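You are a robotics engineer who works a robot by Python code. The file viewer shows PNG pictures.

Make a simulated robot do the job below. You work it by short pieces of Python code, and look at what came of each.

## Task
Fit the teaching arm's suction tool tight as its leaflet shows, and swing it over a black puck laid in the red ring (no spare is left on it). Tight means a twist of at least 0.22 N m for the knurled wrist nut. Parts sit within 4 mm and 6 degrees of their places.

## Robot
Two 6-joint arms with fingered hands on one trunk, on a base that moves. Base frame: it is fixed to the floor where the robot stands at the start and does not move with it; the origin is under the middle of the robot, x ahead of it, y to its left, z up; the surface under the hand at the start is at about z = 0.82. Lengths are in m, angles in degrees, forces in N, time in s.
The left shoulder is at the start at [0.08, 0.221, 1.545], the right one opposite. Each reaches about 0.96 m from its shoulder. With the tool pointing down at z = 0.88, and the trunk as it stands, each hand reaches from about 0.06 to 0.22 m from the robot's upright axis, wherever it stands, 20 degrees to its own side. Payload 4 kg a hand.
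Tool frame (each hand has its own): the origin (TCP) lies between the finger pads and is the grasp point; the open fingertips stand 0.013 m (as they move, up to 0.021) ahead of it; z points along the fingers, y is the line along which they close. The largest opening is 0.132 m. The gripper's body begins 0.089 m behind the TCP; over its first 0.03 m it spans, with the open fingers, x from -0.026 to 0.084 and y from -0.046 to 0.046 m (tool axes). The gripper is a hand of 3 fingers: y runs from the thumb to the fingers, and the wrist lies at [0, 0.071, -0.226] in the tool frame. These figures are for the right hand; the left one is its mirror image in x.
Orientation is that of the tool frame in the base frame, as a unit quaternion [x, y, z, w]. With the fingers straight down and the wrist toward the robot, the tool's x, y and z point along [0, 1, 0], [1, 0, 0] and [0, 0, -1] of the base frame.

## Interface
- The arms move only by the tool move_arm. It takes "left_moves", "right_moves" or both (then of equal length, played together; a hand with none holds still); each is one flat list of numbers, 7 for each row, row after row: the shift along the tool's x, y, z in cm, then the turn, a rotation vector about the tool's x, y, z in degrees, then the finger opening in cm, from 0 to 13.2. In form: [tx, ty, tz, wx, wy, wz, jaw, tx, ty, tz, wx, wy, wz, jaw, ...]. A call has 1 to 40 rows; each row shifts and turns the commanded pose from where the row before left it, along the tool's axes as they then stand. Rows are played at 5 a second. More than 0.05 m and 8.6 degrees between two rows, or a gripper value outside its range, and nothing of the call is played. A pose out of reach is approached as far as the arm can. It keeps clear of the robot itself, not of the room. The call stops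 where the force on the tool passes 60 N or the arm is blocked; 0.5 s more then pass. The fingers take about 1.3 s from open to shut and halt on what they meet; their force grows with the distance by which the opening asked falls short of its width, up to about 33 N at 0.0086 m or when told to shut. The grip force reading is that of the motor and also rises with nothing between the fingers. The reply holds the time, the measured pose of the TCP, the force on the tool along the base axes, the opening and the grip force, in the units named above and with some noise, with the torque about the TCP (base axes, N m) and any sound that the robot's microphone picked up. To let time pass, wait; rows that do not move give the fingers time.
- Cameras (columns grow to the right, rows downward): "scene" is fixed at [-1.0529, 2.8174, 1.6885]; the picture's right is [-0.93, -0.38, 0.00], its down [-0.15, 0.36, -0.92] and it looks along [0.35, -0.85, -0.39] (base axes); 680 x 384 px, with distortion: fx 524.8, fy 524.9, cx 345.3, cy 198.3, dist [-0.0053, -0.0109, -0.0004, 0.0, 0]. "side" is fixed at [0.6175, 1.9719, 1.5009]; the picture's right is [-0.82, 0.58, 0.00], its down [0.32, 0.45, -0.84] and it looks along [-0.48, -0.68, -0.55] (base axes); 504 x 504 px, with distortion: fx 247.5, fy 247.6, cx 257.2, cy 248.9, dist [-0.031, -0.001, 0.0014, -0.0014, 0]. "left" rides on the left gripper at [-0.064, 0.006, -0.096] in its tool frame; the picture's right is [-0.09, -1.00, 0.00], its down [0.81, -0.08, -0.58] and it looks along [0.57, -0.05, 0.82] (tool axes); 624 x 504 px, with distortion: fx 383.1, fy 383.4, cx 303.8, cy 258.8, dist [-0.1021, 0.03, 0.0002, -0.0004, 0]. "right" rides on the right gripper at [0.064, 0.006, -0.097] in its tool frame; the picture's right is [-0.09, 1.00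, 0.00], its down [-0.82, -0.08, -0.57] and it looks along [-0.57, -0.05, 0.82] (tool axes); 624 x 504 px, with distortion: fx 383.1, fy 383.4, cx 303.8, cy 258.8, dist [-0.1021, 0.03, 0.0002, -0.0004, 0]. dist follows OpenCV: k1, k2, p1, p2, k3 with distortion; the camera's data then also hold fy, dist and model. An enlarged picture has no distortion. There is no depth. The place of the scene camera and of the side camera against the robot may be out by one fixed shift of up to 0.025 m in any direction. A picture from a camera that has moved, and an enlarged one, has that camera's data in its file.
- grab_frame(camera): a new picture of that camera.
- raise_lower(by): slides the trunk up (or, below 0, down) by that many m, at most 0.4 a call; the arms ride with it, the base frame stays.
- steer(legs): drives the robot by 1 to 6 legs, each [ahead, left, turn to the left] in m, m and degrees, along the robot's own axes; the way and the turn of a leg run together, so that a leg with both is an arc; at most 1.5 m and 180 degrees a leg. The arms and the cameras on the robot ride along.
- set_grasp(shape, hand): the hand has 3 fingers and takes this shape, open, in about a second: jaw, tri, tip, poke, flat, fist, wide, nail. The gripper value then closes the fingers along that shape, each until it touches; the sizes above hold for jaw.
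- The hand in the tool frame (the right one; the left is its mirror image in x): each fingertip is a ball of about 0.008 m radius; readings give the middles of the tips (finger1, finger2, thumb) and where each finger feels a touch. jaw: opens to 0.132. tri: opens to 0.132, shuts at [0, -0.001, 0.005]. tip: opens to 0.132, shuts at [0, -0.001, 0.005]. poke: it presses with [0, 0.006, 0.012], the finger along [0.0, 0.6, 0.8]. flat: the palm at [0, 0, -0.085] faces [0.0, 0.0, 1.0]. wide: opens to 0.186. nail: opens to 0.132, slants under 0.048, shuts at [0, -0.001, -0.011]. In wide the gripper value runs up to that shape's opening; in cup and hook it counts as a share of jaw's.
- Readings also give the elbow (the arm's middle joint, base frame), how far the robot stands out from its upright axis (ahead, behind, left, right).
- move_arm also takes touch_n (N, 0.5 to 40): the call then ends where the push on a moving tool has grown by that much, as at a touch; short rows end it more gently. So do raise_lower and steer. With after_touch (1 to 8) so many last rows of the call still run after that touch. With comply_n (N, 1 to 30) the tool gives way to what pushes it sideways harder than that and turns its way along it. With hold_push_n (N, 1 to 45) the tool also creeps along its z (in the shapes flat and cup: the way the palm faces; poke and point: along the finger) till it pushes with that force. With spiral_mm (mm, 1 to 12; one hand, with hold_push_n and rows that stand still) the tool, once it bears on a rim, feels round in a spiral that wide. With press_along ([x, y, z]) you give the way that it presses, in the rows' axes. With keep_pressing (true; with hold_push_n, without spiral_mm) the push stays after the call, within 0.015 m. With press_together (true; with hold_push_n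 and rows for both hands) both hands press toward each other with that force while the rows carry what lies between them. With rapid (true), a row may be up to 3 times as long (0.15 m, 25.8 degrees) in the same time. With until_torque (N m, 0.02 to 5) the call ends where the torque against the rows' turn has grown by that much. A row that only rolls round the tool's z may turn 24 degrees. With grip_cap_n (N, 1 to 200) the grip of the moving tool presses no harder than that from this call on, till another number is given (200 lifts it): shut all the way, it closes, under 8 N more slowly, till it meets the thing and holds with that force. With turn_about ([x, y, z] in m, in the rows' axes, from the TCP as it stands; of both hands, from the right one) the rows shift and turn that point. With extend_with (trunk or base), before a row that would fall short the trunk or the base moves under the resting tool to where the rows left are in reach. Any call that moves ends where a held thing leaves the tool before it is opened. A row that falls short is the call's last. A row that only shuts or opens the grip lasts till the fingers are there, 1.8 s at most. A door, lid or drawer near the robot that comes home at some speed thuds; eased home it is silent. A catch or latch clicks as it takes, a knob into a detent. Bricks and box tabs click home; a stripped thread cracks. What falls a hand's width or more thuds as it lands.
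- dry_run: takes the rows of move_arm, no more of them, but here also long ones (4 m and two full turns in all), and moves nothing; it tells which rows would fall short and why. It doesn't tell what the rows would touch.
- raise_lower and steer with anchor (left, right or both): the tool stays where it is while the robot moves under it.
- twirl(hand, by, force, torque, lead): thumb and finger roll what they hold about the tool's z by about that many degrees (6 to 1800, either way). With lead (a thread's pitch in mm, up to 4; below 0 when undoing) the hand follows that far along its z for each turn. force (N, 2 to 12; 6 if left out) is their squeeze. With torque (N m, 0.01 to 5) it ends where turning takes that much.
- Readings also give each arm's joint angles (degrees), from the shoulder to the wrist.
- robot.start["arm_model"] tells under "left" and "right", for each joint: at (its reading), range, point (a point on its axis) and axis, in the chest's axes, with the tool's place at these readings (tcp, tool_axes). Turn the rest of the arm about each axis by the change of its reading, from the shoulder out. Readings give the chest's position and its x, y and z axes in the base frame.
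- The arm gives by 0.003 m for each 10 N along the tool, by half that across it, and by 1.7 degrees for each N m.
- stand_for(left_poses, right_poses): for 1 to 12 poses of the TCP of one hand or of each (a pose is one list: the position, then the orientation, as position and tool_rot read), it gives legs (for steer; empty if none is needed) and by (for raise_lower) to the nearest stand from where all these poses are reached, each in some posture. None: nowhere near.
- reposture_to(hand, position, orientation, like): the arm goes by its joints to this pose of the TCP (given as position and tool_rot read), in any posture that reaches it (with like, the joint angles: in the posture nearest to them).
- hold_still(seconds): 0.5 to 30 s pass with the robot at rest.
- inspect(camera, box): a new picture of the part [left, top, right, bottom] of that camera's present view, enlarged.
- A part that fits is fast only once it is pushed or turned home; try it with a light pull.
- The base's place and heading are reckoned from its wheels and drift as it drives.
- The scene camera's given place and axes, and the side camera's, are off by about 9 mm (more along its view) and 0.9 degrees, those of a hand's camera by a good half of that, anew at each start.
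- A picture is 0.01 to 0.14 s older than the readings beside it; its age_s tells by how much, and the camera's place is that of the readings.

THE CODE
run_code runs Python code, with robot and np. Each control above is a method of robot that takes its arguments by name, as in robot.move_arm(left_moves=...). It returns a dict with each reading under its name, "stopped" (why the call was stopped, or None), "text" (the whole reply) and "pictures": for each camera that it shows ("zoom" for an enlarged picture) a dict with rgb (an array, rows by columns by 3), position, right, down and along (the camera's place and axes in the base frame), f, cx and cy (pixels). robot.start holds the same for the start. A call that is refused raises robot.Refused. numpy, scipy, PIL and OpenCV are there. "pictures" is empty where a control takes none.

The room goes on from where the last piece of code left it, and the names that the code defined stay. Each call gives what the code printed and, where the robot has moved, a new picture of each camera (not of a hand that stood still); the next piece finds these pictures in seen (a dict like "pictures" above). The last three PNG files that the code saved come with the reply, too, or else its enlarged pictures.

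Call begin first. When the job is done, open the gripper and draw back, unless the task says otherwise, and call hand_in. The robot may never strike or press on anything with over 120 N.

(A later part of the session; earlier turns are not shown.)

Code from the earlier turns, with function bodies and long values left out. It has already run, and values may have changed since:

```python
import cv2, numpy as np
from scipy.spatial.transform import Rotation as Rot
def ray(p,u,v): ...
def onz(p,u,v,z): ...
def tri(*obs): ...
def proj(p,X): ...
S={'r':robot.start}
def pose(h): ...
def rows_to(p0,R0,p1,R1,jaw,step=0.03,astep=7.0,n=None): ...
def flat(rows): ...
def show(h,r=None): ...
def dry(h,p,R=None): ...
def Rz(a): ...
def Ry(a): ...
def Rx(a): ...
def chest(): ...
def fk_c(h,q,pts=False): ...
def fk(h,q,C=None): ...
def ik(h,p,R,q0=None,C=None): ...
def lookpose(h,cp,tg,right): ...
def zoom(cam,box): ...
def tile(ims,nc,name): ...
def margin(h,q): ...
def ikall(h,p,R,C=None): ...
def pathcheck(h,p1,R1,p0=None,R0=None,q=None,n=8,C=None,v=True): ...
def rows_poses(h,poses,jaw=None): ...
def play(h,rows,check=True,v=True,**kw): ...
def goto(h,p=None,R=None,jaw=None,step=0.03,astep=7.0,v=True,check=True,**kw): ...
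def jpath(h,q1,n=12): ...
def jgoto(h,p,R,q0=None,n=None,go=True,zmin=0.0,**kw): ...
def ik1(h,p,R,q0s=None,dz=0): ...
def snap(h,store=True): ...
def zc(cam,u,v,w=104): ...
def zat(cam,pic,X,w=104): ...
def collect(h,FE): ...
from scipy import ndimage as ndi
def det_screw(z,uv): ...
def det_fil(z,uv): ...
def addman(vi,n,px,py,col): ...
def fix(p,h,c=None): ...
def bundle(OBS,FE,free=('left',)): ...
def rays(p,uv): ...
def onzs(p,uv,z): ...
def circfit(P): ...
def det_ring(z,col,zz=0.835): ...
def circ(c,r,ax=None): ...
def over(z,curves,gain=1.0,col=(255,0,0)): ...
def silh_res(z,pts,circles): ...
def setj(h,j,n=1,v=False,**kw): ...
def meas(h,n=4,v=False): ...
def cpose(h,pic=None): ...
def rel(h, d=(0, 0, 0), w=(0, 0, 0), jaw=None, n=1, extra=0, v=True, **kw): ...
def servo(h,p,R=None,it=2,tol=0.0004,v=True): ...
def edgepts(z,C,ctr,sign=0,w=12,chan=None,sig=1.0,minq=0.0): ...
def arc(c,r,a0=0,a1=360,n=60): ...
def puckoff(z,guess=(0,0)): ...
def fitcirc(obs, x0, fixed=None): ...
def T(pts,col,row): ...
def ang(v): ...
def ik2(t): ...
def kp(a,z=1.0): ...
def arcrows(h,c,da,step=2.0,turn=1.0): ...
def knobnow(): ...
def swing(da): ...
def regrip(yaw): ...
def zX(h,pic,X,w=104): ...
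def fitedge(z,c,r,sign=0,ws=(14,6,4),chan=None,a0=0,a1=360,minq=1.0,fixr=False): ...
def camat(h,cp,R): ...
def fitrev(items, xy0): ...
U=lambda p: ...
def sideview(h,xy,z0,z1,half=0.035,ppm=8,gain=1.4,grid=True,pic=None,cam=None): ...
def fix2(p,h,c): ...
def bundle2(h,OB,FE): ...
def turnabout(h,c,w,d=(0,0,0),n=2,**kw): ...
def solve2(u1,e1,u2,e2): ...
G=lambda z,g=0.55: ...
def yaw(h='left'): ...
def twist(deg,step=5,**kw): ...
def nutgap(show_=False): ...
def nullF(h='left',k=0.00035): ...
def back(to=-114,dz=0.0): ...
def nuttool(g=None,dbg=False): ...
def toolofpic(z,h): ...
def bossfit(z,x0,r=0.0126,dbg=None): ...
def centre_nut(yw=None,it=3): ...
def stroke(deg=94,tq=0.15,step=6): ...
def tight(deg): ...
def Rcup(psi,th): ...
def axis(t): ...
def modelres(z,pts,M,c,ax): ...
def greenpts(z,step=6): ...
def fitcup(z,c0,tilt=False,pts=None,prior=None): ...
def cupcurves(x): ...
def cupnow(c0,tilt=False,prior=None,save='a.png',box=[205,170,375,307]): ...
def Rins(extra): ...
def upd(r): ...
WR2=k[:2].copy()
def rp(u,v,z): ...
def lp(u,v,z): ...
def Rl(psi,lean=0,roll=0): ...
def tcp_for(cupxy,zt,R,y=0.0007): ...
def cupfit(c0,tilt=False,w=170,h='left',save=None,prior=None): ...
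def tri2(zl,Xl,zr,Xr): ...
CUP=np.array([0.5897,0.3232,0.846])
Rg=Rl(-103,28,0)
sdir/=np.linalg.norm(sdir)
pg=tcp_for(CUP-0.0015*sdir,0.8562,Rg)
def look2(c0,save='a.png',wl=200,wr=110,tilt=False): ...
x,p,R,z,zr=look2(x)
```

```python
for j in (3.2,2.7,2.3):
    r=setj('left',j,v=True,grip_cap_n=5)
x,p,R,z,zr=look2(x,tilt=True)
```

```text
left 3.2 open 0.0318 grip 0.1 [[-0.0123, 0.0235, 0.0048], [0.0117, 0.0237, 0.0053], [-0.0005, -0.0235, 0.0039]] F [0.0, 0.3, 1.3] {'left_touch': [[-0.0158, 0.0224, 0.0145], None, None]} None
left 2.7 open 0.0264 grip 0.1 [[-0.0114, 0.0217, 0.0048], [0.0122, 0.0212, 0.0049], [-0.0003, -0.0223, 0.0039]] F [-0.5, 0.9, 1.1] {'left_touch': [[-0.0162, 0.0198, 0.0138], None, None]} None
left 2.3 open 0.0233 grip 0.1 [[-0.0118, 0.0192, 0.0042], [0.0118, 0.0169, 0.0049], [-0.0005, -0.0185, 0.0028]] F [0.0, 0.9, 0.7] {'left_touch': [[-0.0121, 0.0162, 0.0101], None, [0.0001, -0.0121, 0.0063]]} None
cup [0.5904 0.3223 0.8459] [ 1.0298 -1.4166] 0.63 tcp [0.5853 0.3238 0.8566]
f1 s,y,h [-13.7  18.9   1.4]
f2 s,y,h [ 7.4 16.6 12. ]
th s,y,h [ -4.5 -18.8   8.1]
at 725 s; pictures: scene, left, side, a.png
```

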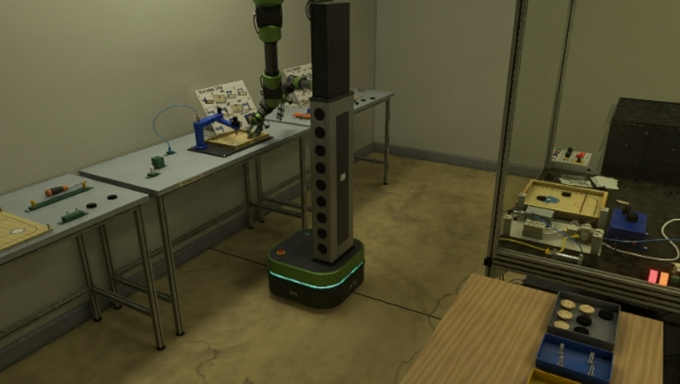

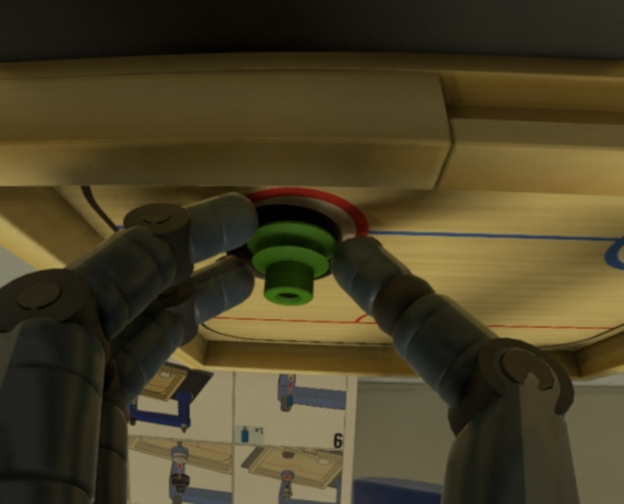

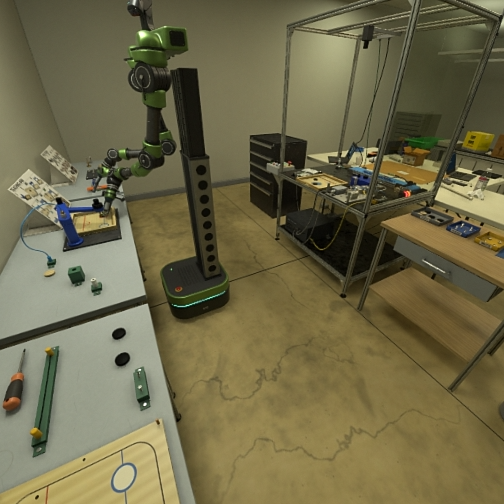

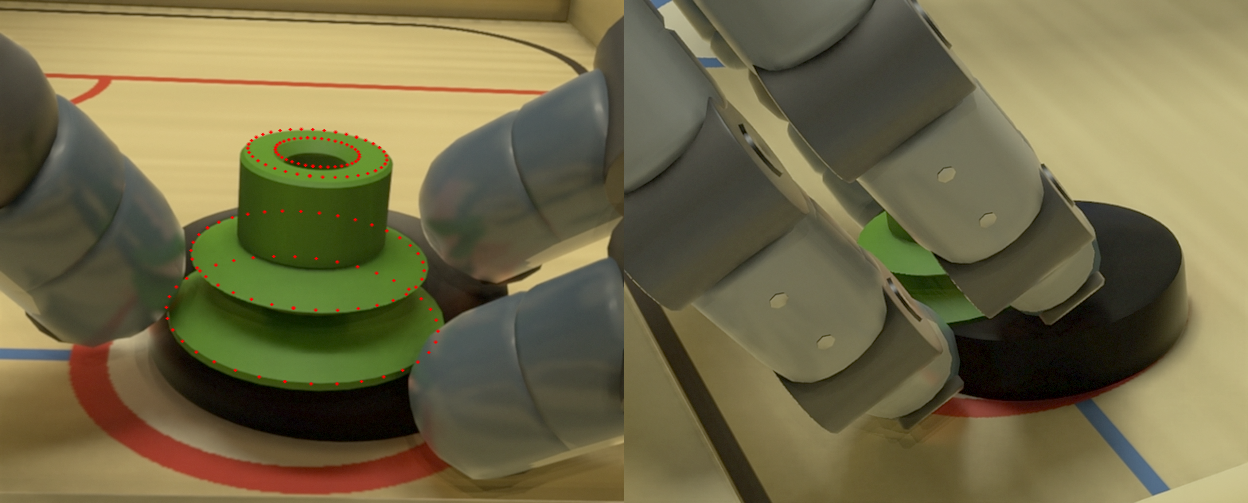

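```python
r=setj('left',1.8,v=True,grip_cap_n=5)
r=setj('left',1.4,v=True,grip_cap_n=5)
x,p,R,z,zr=look2(x,tilt=True)
def contacts(x,p,R):
    s=np.r_[R[:2,0],0];s/=np.linalg.norm(s); y=np.array([s[1],-s[0],0])
    for nm,t in zip(('f1','f2','th'),S['r'].get('left_touch') or []):
        if t is None: print(nm,None); continue
        d=p+R@np.array(t)-x[:3]; print(nm,'contact s,y,h',np.round([d@s*1000,d@y*1000,d[2]*1000],1),'r',round(np.hypot(d[0],d[1])*1000,1))
contacts(x,p,R)
```

```text
left 1.8 open 0.0211 grip 3.8 [[-0.012, 0.0186, 0.0048], [0.0118, 0.0169, 0.0049], [-0.0001, -0.0188, 0.0041]] F [0.0, 0.0, 1.8] {'left_touch': [[-0.0107, 0.0142, 0.0085], [0.0072, 0.012, 0.007], [0.0, -0.0121, 0.0068]]} None
left 1.4 open 0.0215 grip 3.4 [[-0.012, 0.0186, 0.0048], [0.0118, 0.0169, 0.0049], [-0.0001, -0.0188, 0.0041]] F [0.1, -0.5, 0.5] {'left_touch': [[-0.0112, 0.0136, 0.0087], [0.0066, 0.012, 0.0071], [-0.0002, -0.0129, 0.0055]]} None
cup [0.5896 0.3215 0.8463] [ 1.2817 -0.2402] 0.47 tcp [0.5854 0.3239 0.8563]
f1 s,y,h [-12.9  17.2   0.1]
f2 s,y,h [ 8.1 15.5 11.3]
th s,y,h [ -2.8 -20.2   6.4]
f1 contact s,y,h [-10.4  12.2  -3. ] r 16.0
f2 contact s,y,h [ 4.5 10.6  6.9] r 11.5
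th contact s,y,h [ -2.3 -14.3   5.1] r 14.5
at 727 s; pictures: scene, side, a.png
```

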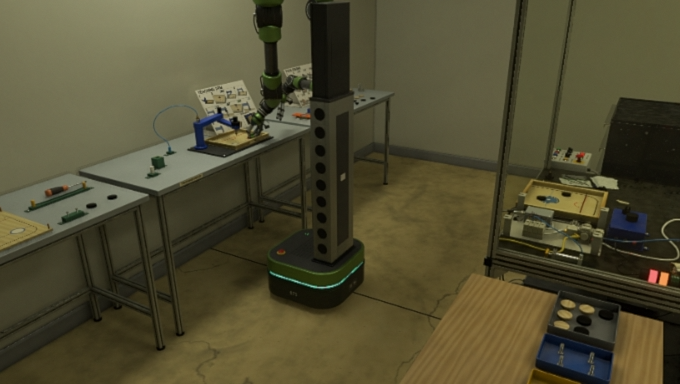

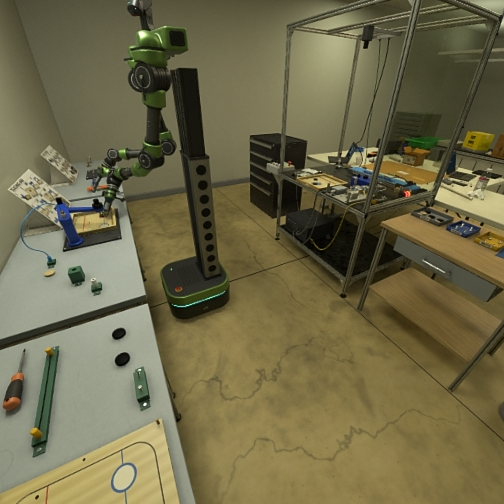

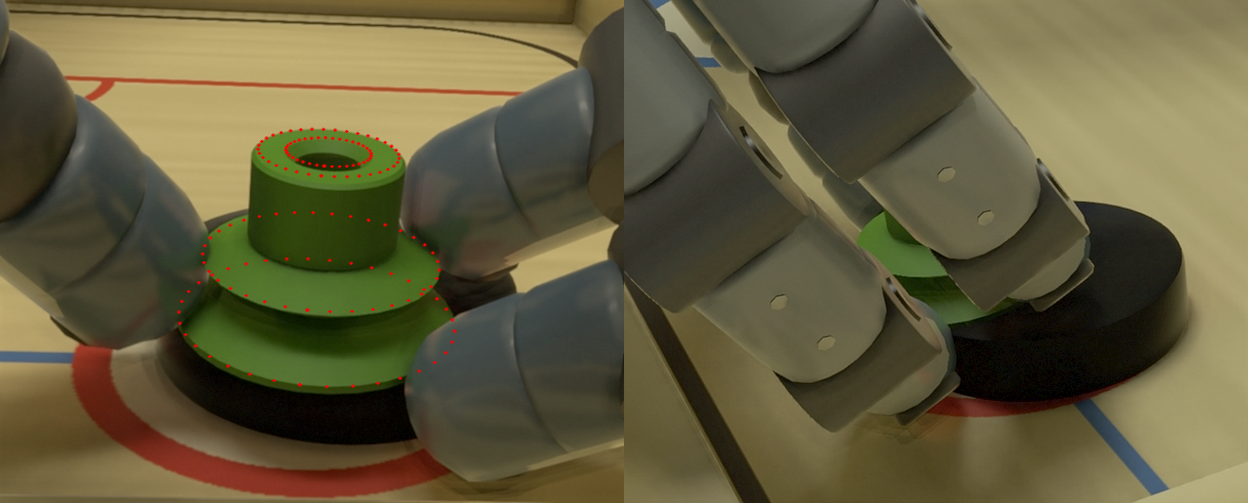

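```python
r=rel('left',(0,0,0.0035),n=3,extra=3)
x,p,R,z,zr=look2(x+[0,0,0.003,0,0],tilt=True); contacts(x,p,R); print(S['r']['left_touch'],S['r']['left_fingertips'])
```

```text
left t 727.8 pos [0.5879, 0.3229, 0.8611] rot [0.963, -0.11, 0.244, 0.026] F [0.6, -0.8, -0.2] T [-0.02, 0.01, 0.0] open 0.0215 grip 3.6 J [-51.6, 10.4, 0.0, 64.8, -45.6, -90.9, -28.8] stopped None
cup [0.5919 0.3197 0.8505] [ 0.7326 -0.0683] 0.49 tcp [0.5875 0.3222 0.8606]
f1 s,y,h [-13.2  17.2   0.1]
f2 s,y,h [ 7.8 15.5 11.3]
th s,y,h [ -3.1 -20.2   6.5]
f1 contact s,y,h [-7.9 11.5 -0.5] r 14.0
f2 contact s,y,h [ 5.5 10.1  7.4] r 11.5
th contact s,y,h [ -1.8 -13.7   4.5] r 13.8
[[-0.0077, 0.0129, 0.0079], [0.0079, 0.0115, 0.0073], [0.0001, -0.0123, 0.0065]] [[-0.012, 0.0186, 0.0048], [0.0118, 0.0169, 0.0049], [-0.0001, -0.0188, 0.0041]]
at 728 s; pictures: scene, left, side, a.png
```

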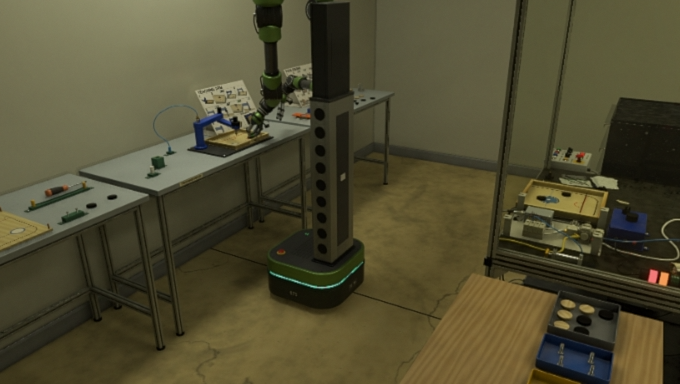

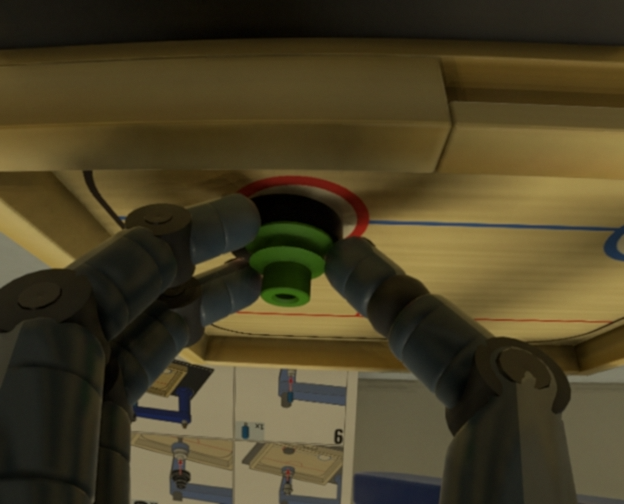

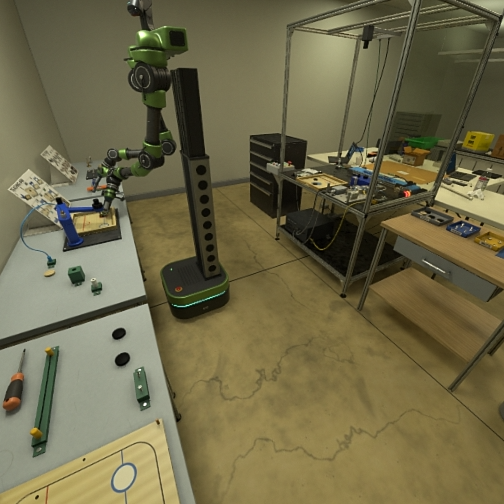

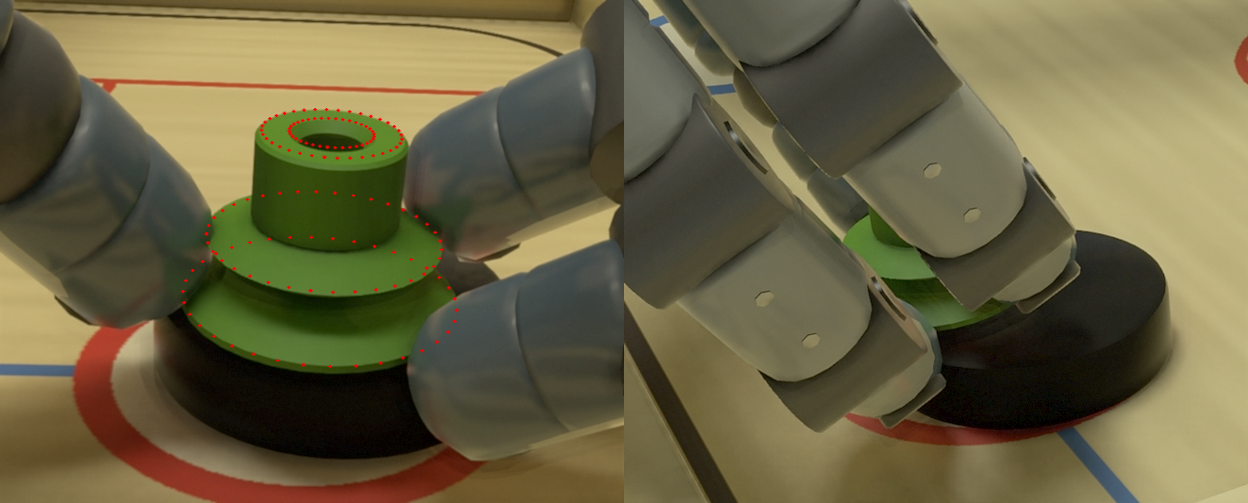

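```python
def cuptool(x,p,R): 
    return (R.T@(x[:3]-p)*1000).round(2), (R.T@axis(x[3:5])).round(3)
print(cuptool(x,p,R))
r=setj('left',0.9,n=2,v=True,grip_cap_n=10)
x,e,im,p,R,z=cupfit(x,tilt=True,w=200); print(cuptool(x,p,R),e)
r=upd(robot.hold_still(seconds=3)); print(r['left_grip_force'],r['left_opening'])
x,p,R,z,zr=look2(x,tilt=True); contacts(x,p,R); print(cuptool(x,p,R))
```

```text
(array([-0.47,  1.43, 11.22]), array([ 0.486, -0.004, -0.874]))
left 0.9 open 0.0202 grip 6.9 [[-0.012, 0.0174, 0.0043], [0.0118, 0.0162, 0.0052], [-0.0004, -0.0174, 0.0032]] F [-0.6, 0.4, 1.1] {'left_touch': [[-0.0086, 0.0128, 0.0066], [0.0069, 0.0115, 0.0066], [0.0001, -0.012, 0.0063]]} None
(array([-0.64,  1.28, 11.19]), array([ 0.492,  0.009, -0.87 ])) 0.5
6.5 0.0203
cup [0.5918 0.3198 0.8503] [ 1.701 -0.403] 0.57 tcp [0.5875 0.3223 0.8606]
f1 s,y,h [-13.3  16.    0.7]
f2 s,y,h [ 8.1 14.8 11.2]
th s,y,h [ -3.6 -18.8   7.3]
f1 contact s,y,h [-8.2 11.2  0.6] r 13.9
f2 contact s,y,h [5.1 9.5 7.4] r 10.7
th contact s,y,h [ -1.9 -13.8   4.8] r 14.0
(array([-0.65,  1.46, 11.3 ]), array([ 0.501, -0.002, -0.865]))
at 731 s; pictures: scene, side, a.png
```

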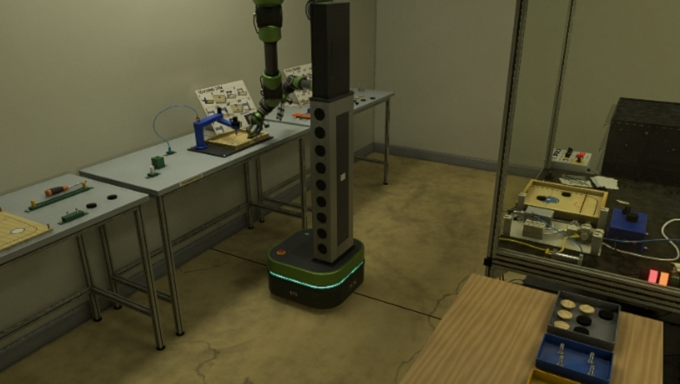

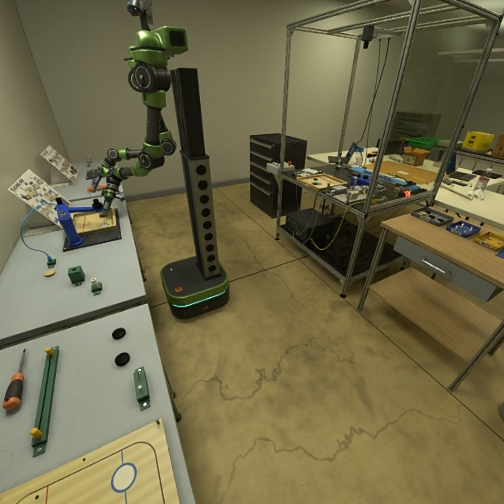

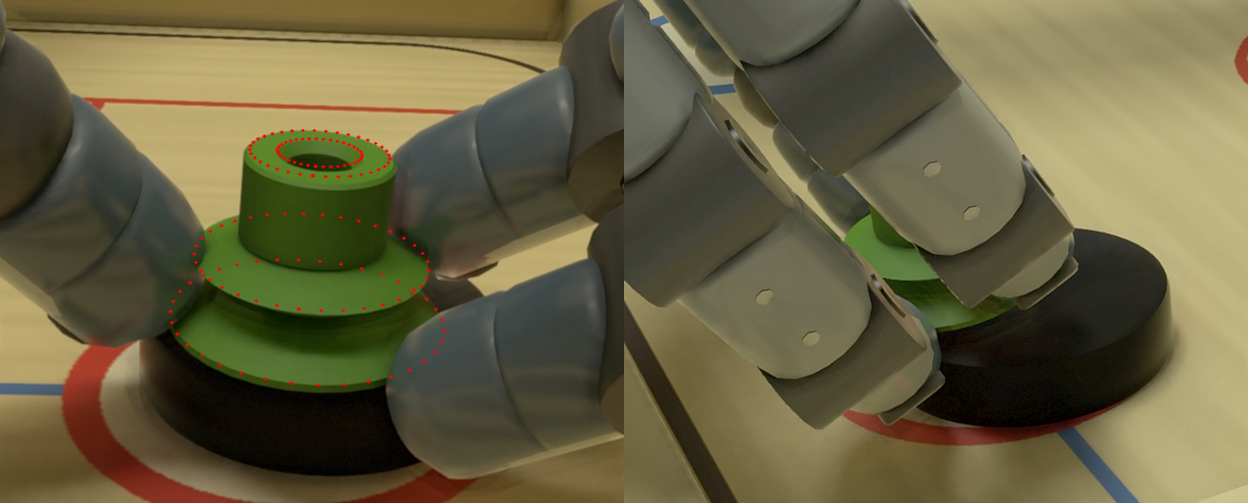

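```python
r=setj('left',0.5,n=2,v=True,grip_cap_n=18)
x,e,im,p,R,z=cupfit(x,tilt=True,w=200); print(cuptool(x,p,R),e)
for k in range(2):
    r=upd(robot.hold_still(seconds=3)); print(r['left_grip_force'],r['left_opening'])
    x,e,im,p,R,z=cupfit(x,tilt=True,w=200); print(cuptool(x,p,R),e)
x,p,R,z,zr=look2(x,tilt=True); contacts(x,p,R); print(cuptool(x,p,R))
```

```text
left 0.5 open 0.0203 grip 12.6 [[-0.012, 0.0174, 0.0043], [0.012, 0.0141, 0.0043], [-0.0001, -0.0171, 0.0025]] F [0.2, -0.5, 0.5] {'left_touch': [[-0.0084, 0.0119, 0.0066], [0.0069, 0.0112, 0.0078], [-0.0006, -0.0112, 0.0057]]} None
(array([-1.44,  1.14, 11.09]), array([ 0.564,  0.046, -0.825])) 0.59
12.4 0.0194
(array([-1.5 ,  1.27, 11.26]), array([ 0.578,  0.05 , -0.815])) 0.56
12.8 0.0194
(array([-1.45,  1.19, 11.32]), array([ 0.578,  0.047, -0.815])) 0.6
cup [0.5909 0.3203 0.85  ] [ 6.5219 -4.4833] 0.68 tcp [0.5875 0.3223 0.8606]
f1 s,y,h [-12.3  16.2   1. ]
f2 s,y,h [ 8.8 12.9 12.4]
th s,y,h [ -2.7 -18.3   8.3]
f1 contact s,y,h [-9.5 12.   0.8] r 15.3
f2 contact s,y,h [6.3 8.5 7.8] r 10.6
th contact s,y,h [ -2.1 -11.2   4.9] r 11.4
(array([-1.68,  1.2 , 11.07]), array([ 0.583,  0.048, -0.811]))
at 738 s; pictures: scene, side, a.png
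```

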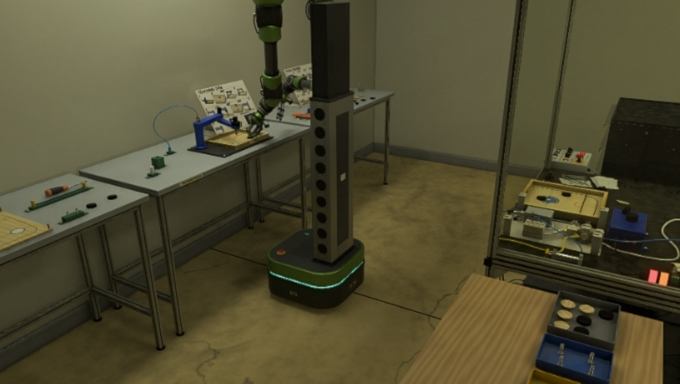

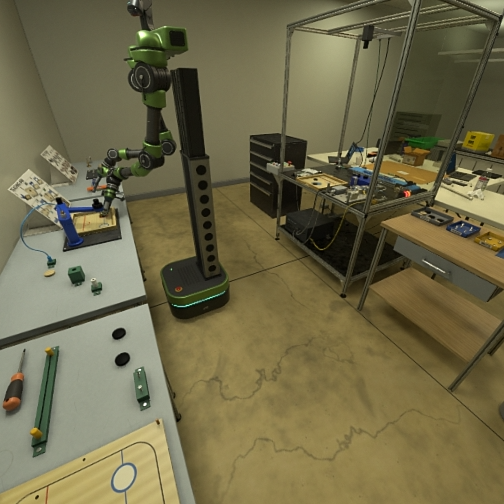

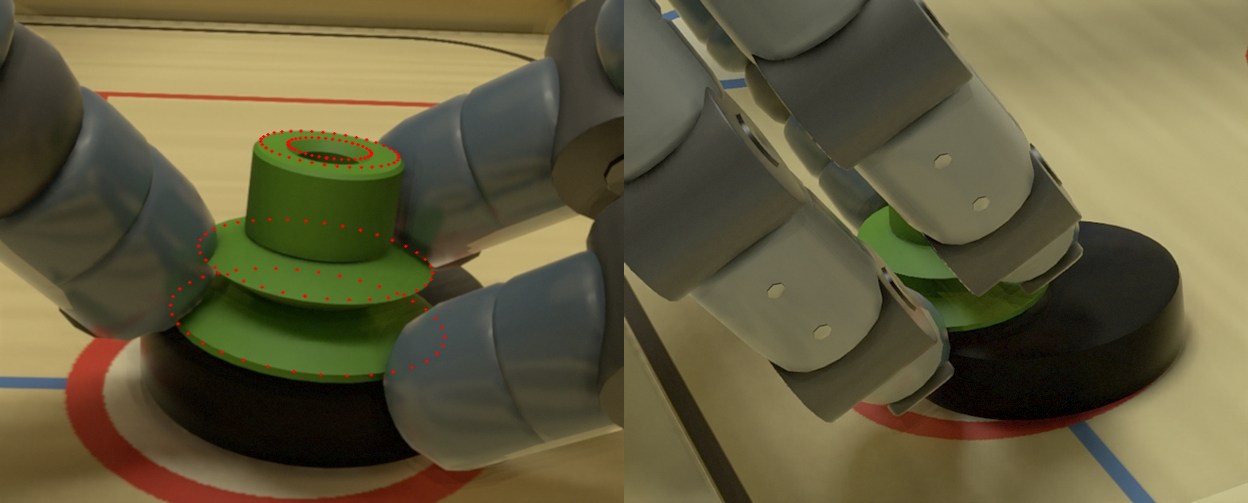

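```python
CT0=np.array([-1.5,1.22,11.2])/1000; AT=np.array([0.579,0.048,-0.814]); AT/=np.linalg.norm(AT)
def Rv(psi,a=None):
    a=AT if a is None else a
    R=Rl(psi,35,0); b=R@a; w=np.cross(b,[0,0,1.]); 
    return Rot.from_rotvec(w/np.linalg.norm(w)*np.arcsin(np.linalg.norm(w))).as_matrix()@R
def svec(psi): return np.array([np.cos(np.radians(psi+90)),np.sin(np.radians(psi+90)),0])
def pcup(c,R): return np.array(c)-R@CT0
R1=Rv(-103)
r=rel('left',(0,0,0.012),n=2,v=False)
r=goto('left',pcup([0.588,0.325,0.874],R1),R1,step=0.008,astep=3)
A=np.r_[WR2[:2],0.874]-0.038*svec(-103)
r=goto('left',pcup([A[0],0.39,0.874],R1),R1,step=0.012,touch_n=3)
p,R=cpose('left'); x=np.r_[p+R@CT0,0,0]
x,e,im,p,R,z=cupfit(x,tilt=True,w=200,save='a.png'); print(x,cuptool(x,p,R),e)
```

```text
left t 739.9 pos [0.5836, 0.329, 0.8842] rot [0.947, -0.103, 0.3, 0.059] F [0.5, -0.8, -0.2] T [0.01, 0.0, -0.03] open 0.0194 grip 12.9 J [-53.3, 4.5, 0.0, 74.4, -48.1, -90.2, -24.7] stopped None
left t 743.0 pos [0.5698, 0.3914, 0.885] rot [0.947, -0.099, 0.299, 0.058] F [0.0, -0.4, -0.8] T [0.02, 0.01, 0.03] open 0.0193 grip 12.9 J [-49.7, -4.8, 0.0, 84.8, -48.5, -88.8, -27.7] stopped None
[ 0.5524  0.3948  0.8815  0.2494 -0.041 ] (array([-16.05,  -0.45,  -8.38]), array([ 0.763,  0.034, -0.645])) 8.4
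at 743 s; pictures: scene, left, side, a.png
```

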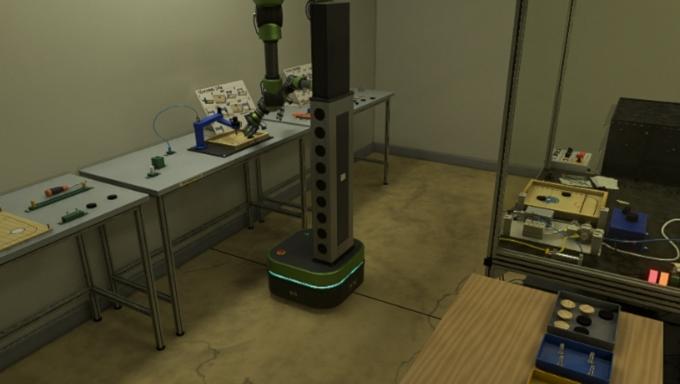

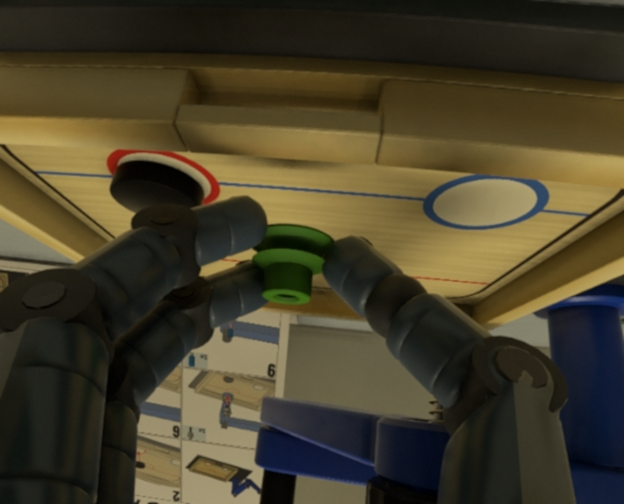

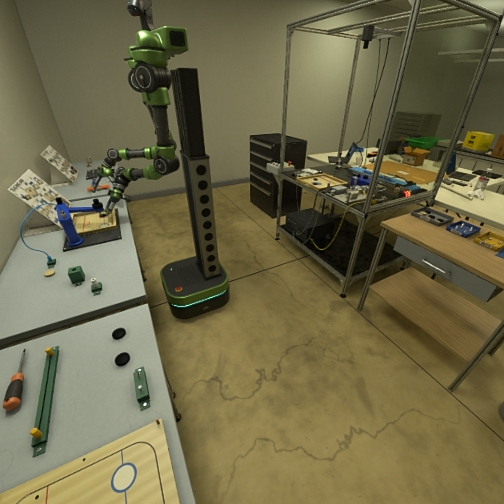

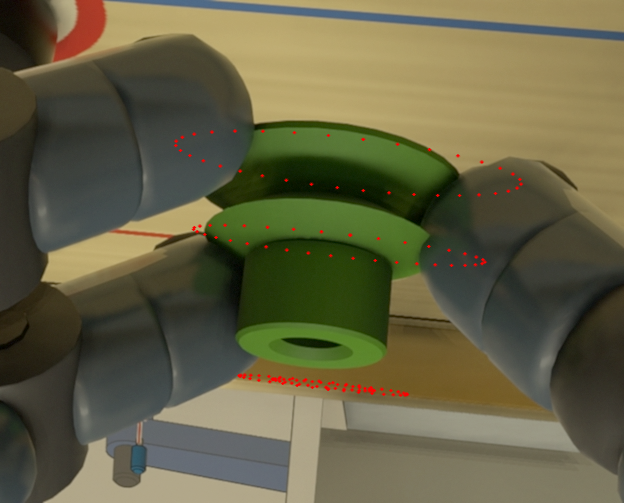

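```python
def greenpts(z,step=6):
    im=cv2.GaussianBlur(z['rgb'],(0,0),1.0).astype(float); s=(im[...,1]-im[...,2])/(im[...,1]+8); t=(im[...,1]-im[...,0])/(im[...,1]+8)
    m=ndi.binary_opening((s>0.45)&(t>0.08),iterations=2); lab,n=ndi.label(m); i=1+np.argmax(ndi.sum(m,lab,range(1,n+1))); m=ndi.binary_fill_holes(lab==i)
    cc=cv2.findContours(m.astype(np.uint8),0,1)[0][0][::step,0].astype(float)
    ok=(cc[:,0]>3)&(cc[:,1]>3)&(cc[:,0]<m.shape[1]-4)&(cc[:,1]<m.shape[0]-4)
    return cc[ok]
p,R=cpose('left'); x=np.r_[p+R@CT0,0,0]
x,e,im,p,R,z=cupfit(x,tilt=True,w=150,save='a.png'); print(x,cuptool(x,p,R),e)
pR,RR=pose('right')
for d in [(0.05,0.07,0),(0.07,0.06,0),(0.09,0.07,0)]:
    print(d,ik('right',pR+np.array(d),RR),ik('right',pR+np.array(d),Rz(-8)@RR))
```

```text
[0.5755 0.388  0.8738 0.0272 0.0199] (array([-0.99,  0.7 , 11.9 ]), array([ 0.596,  0.026, -0.802])) 1.02
(0.05, 0.07, 0) (array([   0.3,  -14.5,    0. ,  104.7,    6.8,  -42.4, -147.4]), 0.0) (array([  -3. ,  -15.8,    0. ,  105.7,   -5.8,  -42. , -130.5]), 0.0)
(0.07, 0.06, 0) (array([   1.7,  -11.3,    0. ,  101.9,    8.3,  -43. , -149.4]), 0.0) (array([  -1.3,  -12.6,    0. ,  103.1,   -3.9,  -42.4, -133.1]), 0.0)
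(0.09, 0.07, 0) (array([  -0.5,   -8.4,    0. ,   99.3,    5.9,  -42.9, -146.2]), 0.0) (array([  -3.4,   -9.7,    0. ,  100.5,   -6.1,  -42.9, -130.1]), 0.0)
at 743 s; pictures: a.png
```

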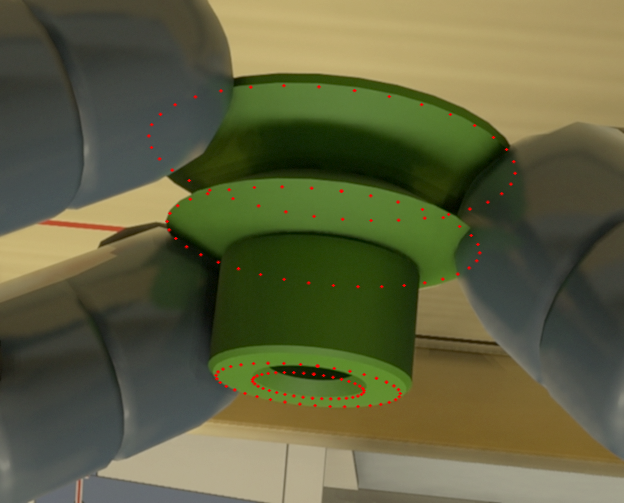

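```python
Rn=Rz(12)@RR; camp=np.array([0.635,0.180,0.988]); pn=camp-Rn@np.array([0.064,0.006,-0.097])
print(pn,ik('right',pn,Rn),[pn+Rn@np.array(t) for t in S['r']['right_fingertips']])
r=goto('right',pn,Rn,step=0.02,touch_n=5)
# left: to the approach circle, then orbit
W0=np.r_[WR2[:2],0.874]
r=goto('left',pcup(W0-0.038*svec(-103),R1),R1,step=0.012,touch_n=2.5)
assert not r['stopped']
ps=[(pcup(W0-0.038*svec(a),Rv(a)),Rv(a)) for a in np.linspace(-103,-145,10)[1:]]
r=play('left',rows_poses('left',ps),touch_n=2.5)
```

```text
[0.6745 0.2762 0.9357] (array([  -5.2,    0.2,    0. ,   89.4,   13.9,  -43. , -157.1]), 0.0) [array([0.6016, 0.2929, 0.9253]), array([0.6098, 0.313 , 0.9372]), array([0.7467, 0.254 , 0.9321])]
right t 750.6 pos [0.6733, 0.2744, 0.9355] rot [-0.562, 0.786, 0.152, 0.209] F [0.0, 0.3, 0.5] T [0.0, -0.02, 0.03] open 0.1321 grip 0.0 J [-4.8, -0.4, 0.0, 90.4, 14.5, -43.4, -157.7] stopped None
left t 753.8 pos [0.5706, 0.4569, 0.8818] rot [0.947, -0.099, 0.299, 0.058] F [-0.2, 0.5, -0.4] T [-0.03, -0.01, 0.01] open 0.0187 grip 12.2 J [-42.4, -12.5, 0.0, 91.7, -49.6, -82.8, -31.8] stopped None
left t 756.4 pos [0.5899, 0.4822, 0.8849] rot [0.847, -0.436, 0.259, 0.158] F [0.3, 0.5, -1.4] T [0.01, -0.01, 0.01] open 0.0183 grip 12.6 J [-15.3, -19.4, 0.0, 97.7, -28.6, -34.1, -92.3] stopped None
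at 756 s; pictures: scene, right, left, side
```

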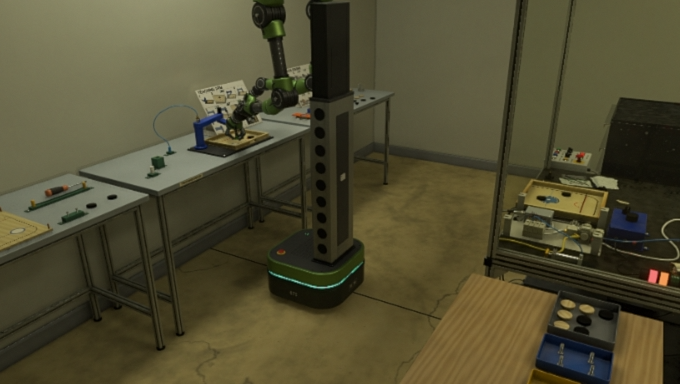

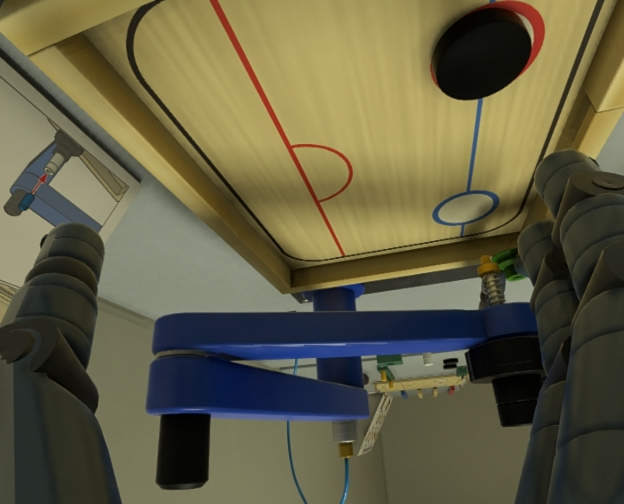

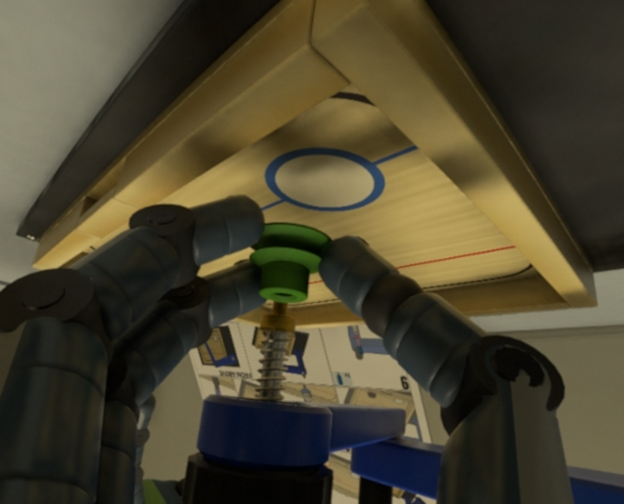

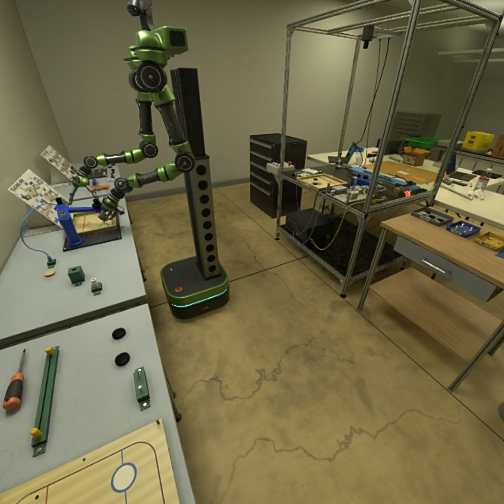

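```python
sl=sideview('left',WR2[:2],0.866,0.912,half=0.022,ppm=14,gain=1.7)
sr=sideview('right',WR2[:2],0.866,0.912,half=0.022,ppm=14,gain=1.7)
tile([sl['im'],sr['im']],2,'a.png'); print(sl['u'],sl['d'],sr['u'],sr['d'],sl['z']['position'],sr['z']['position'])
p,R=cpose('left'); x=np.r_[p+R@CT0,0,0]
x,e,im,p,R,z=cupfit(x,tilt=True,w=150); print(x,np.degrees(x[3:]),cuptool(x,p,R),e)
cl=sideview('left',x[:2],0.866,0.90,half=0.022,ppm=14,gain=1.7)
cr=sideview('right',x[:2],0.866,0.90,half=0.022,ppm=14,gain=1.7)
tile([cl['im'],cr['im']],2,'b.png')
```

```text
[-0.823  -0.5681  0.    ] [ 0.5681 -0.823   0.    ] [0.9959 0.0909 0.    ] [-0.0909  0.9959  0.    ] [0.5287 0.566  0.9192] [0.6364 0.1831 0.9888]
[ 0.5909  0.4753  0.8741  0.0242 -0.0214] [ 1.3849 -1.2259] (array([-1.31,  1.52, 12.15]), array([ 0.604,  0.033, -0.797])) 1.61
at 756 s; pictures: a.png, b.png
```

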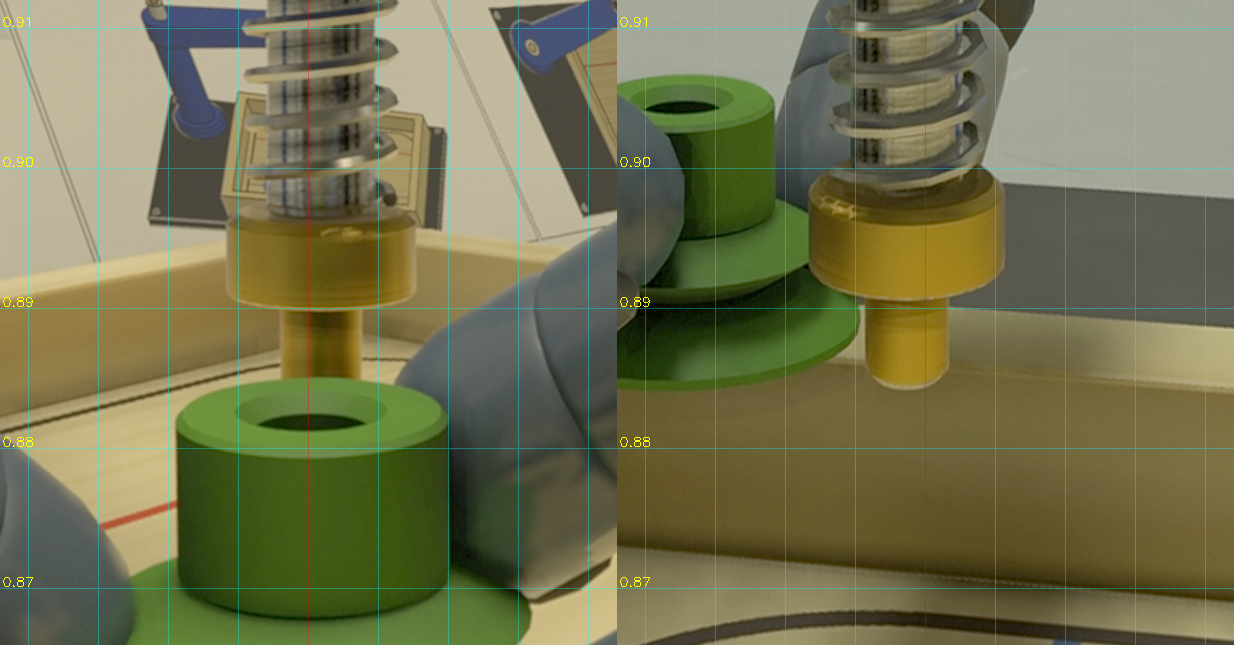

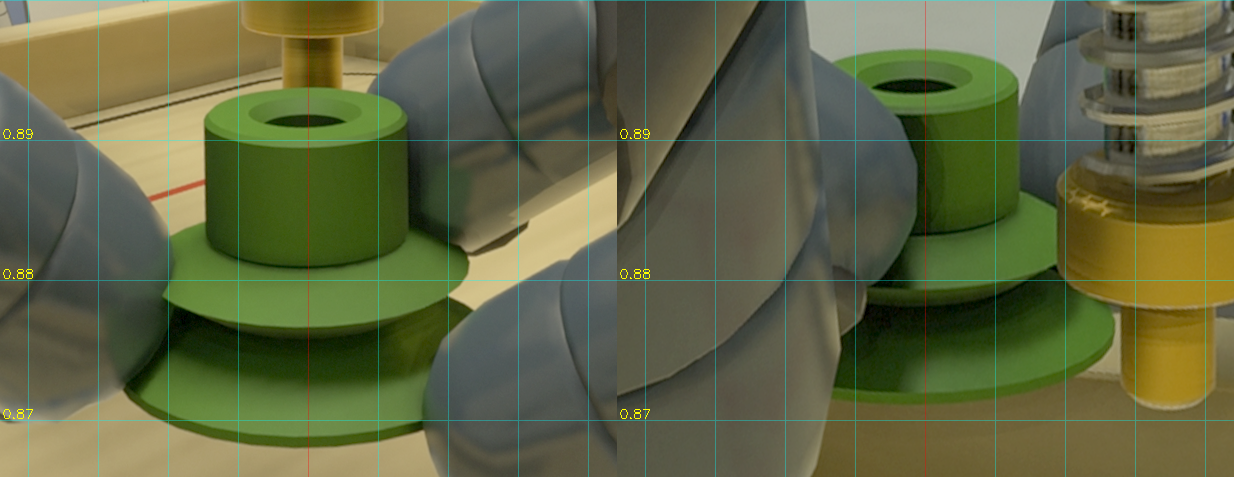

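```python
NIP=np.r_[WR2[:2],0]-solve2(sl['u'],0.9,sr['u'],-1.3)
cupxy=np.r_[x[:2],0]-solve2(cl['u'],-0.15,cr['u'],-1.15)
print(NIP,cupxy)
sv_=svec(-145)
r=rel('left',(0,0,-0.0102),n=3,v=False,touch_n=2.5); assert not r['stopped']
r=rel('left',NIP-cupxy-0.010*sv_,n=6,extra=1,touch_n=2.5)
def two(xy,z0=0.866,z1=0.90,name='a.png',half=0.022,ppm=14):
    a=sideview('left',xy[:2],z0,z1,half=half,ppm=ppm,gain=1.7); b=sideview('right',xy[:2],z0,z1,half=half,ppm=ppm,gain=1.7)
    tile([a['im'],b['im']],2,name); return a,b
sl,sr=two(NIP,0.858,0.90)
```

```text
[0.6112 0.4449 0.    ] [0.5893 0.4778 0.    ]
left t 759.1 pos [0.6052, 0.4564, 0.8731] rot [0.847, -0.435, 0.26, 0.159] F [0.0, -0.8, 0.2] T [0.01, -0.03, 0.0] open 0.0183 grip 13.2 J [-19.1, -15.4, 0.0, 92.6, -33.2, -35.2, -85.7] stopped None
at 759 s; pictures: scene, left, side, a.png
```

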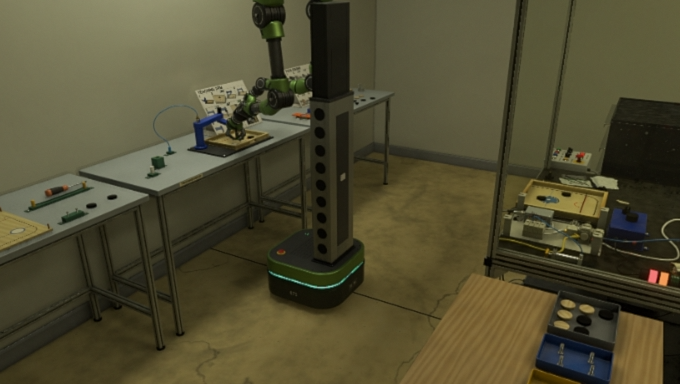

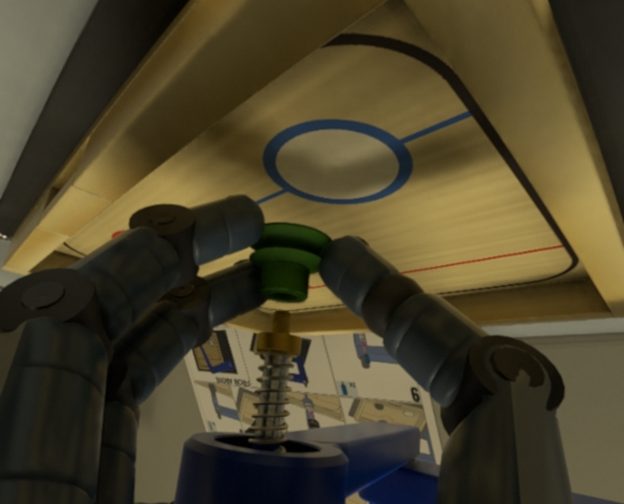

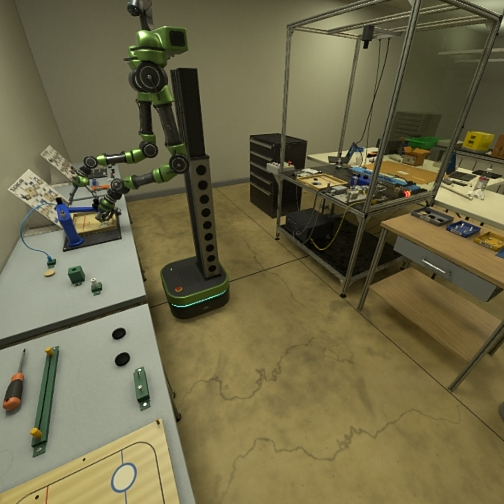

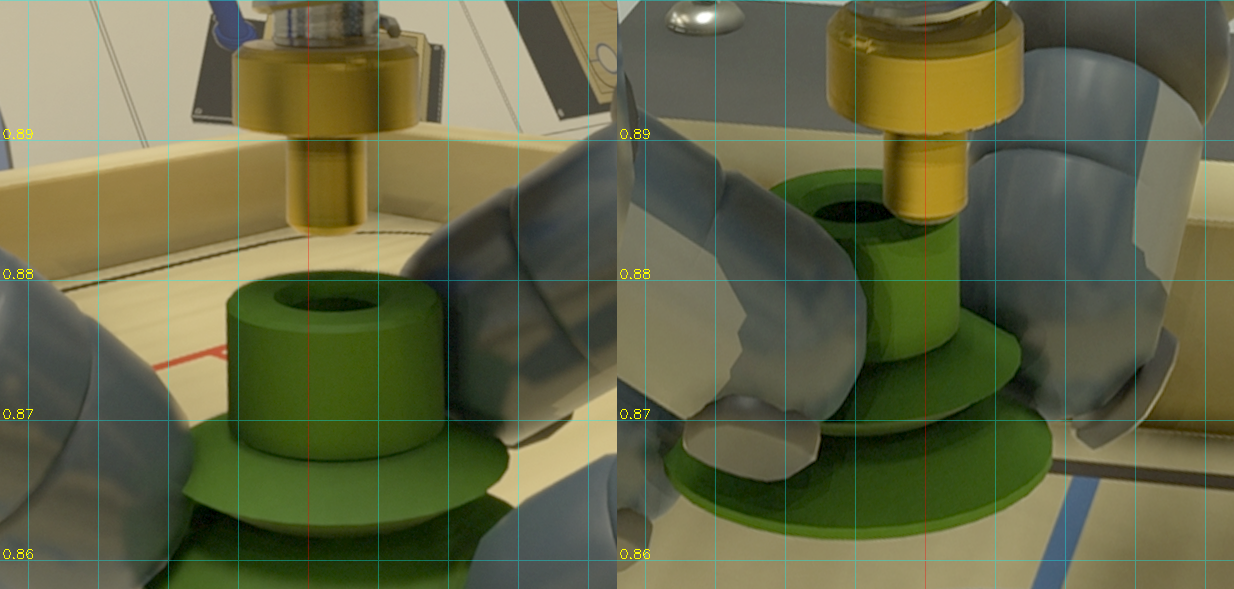

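```python
d=solve2(sl['u'],0.6,sr['u'],-4.7); print(d)
r=rel('left',d,n=4,extra=2,touch_n=2.5)
sl,sr=two(NIP,0.868,0.896,half=0.015,ppm=20)
```

```text
[ 0.0054 -0.0065  0.    ]
left t 760.6 pos [0.6102, 0.4499, 0.8759] rot [0.847, -0.435, 0.26, 0.159] F [-1.0, 0.1, -0.1] T [0.0, 0.0, 0.02] open 0.0183 grip 12.3 J [-19.9, -14.2, 0.0, 91.9, -33.6, -35.9, -85.0] stopped None
at 761 s; pictures: scene, left, side, a.png
```

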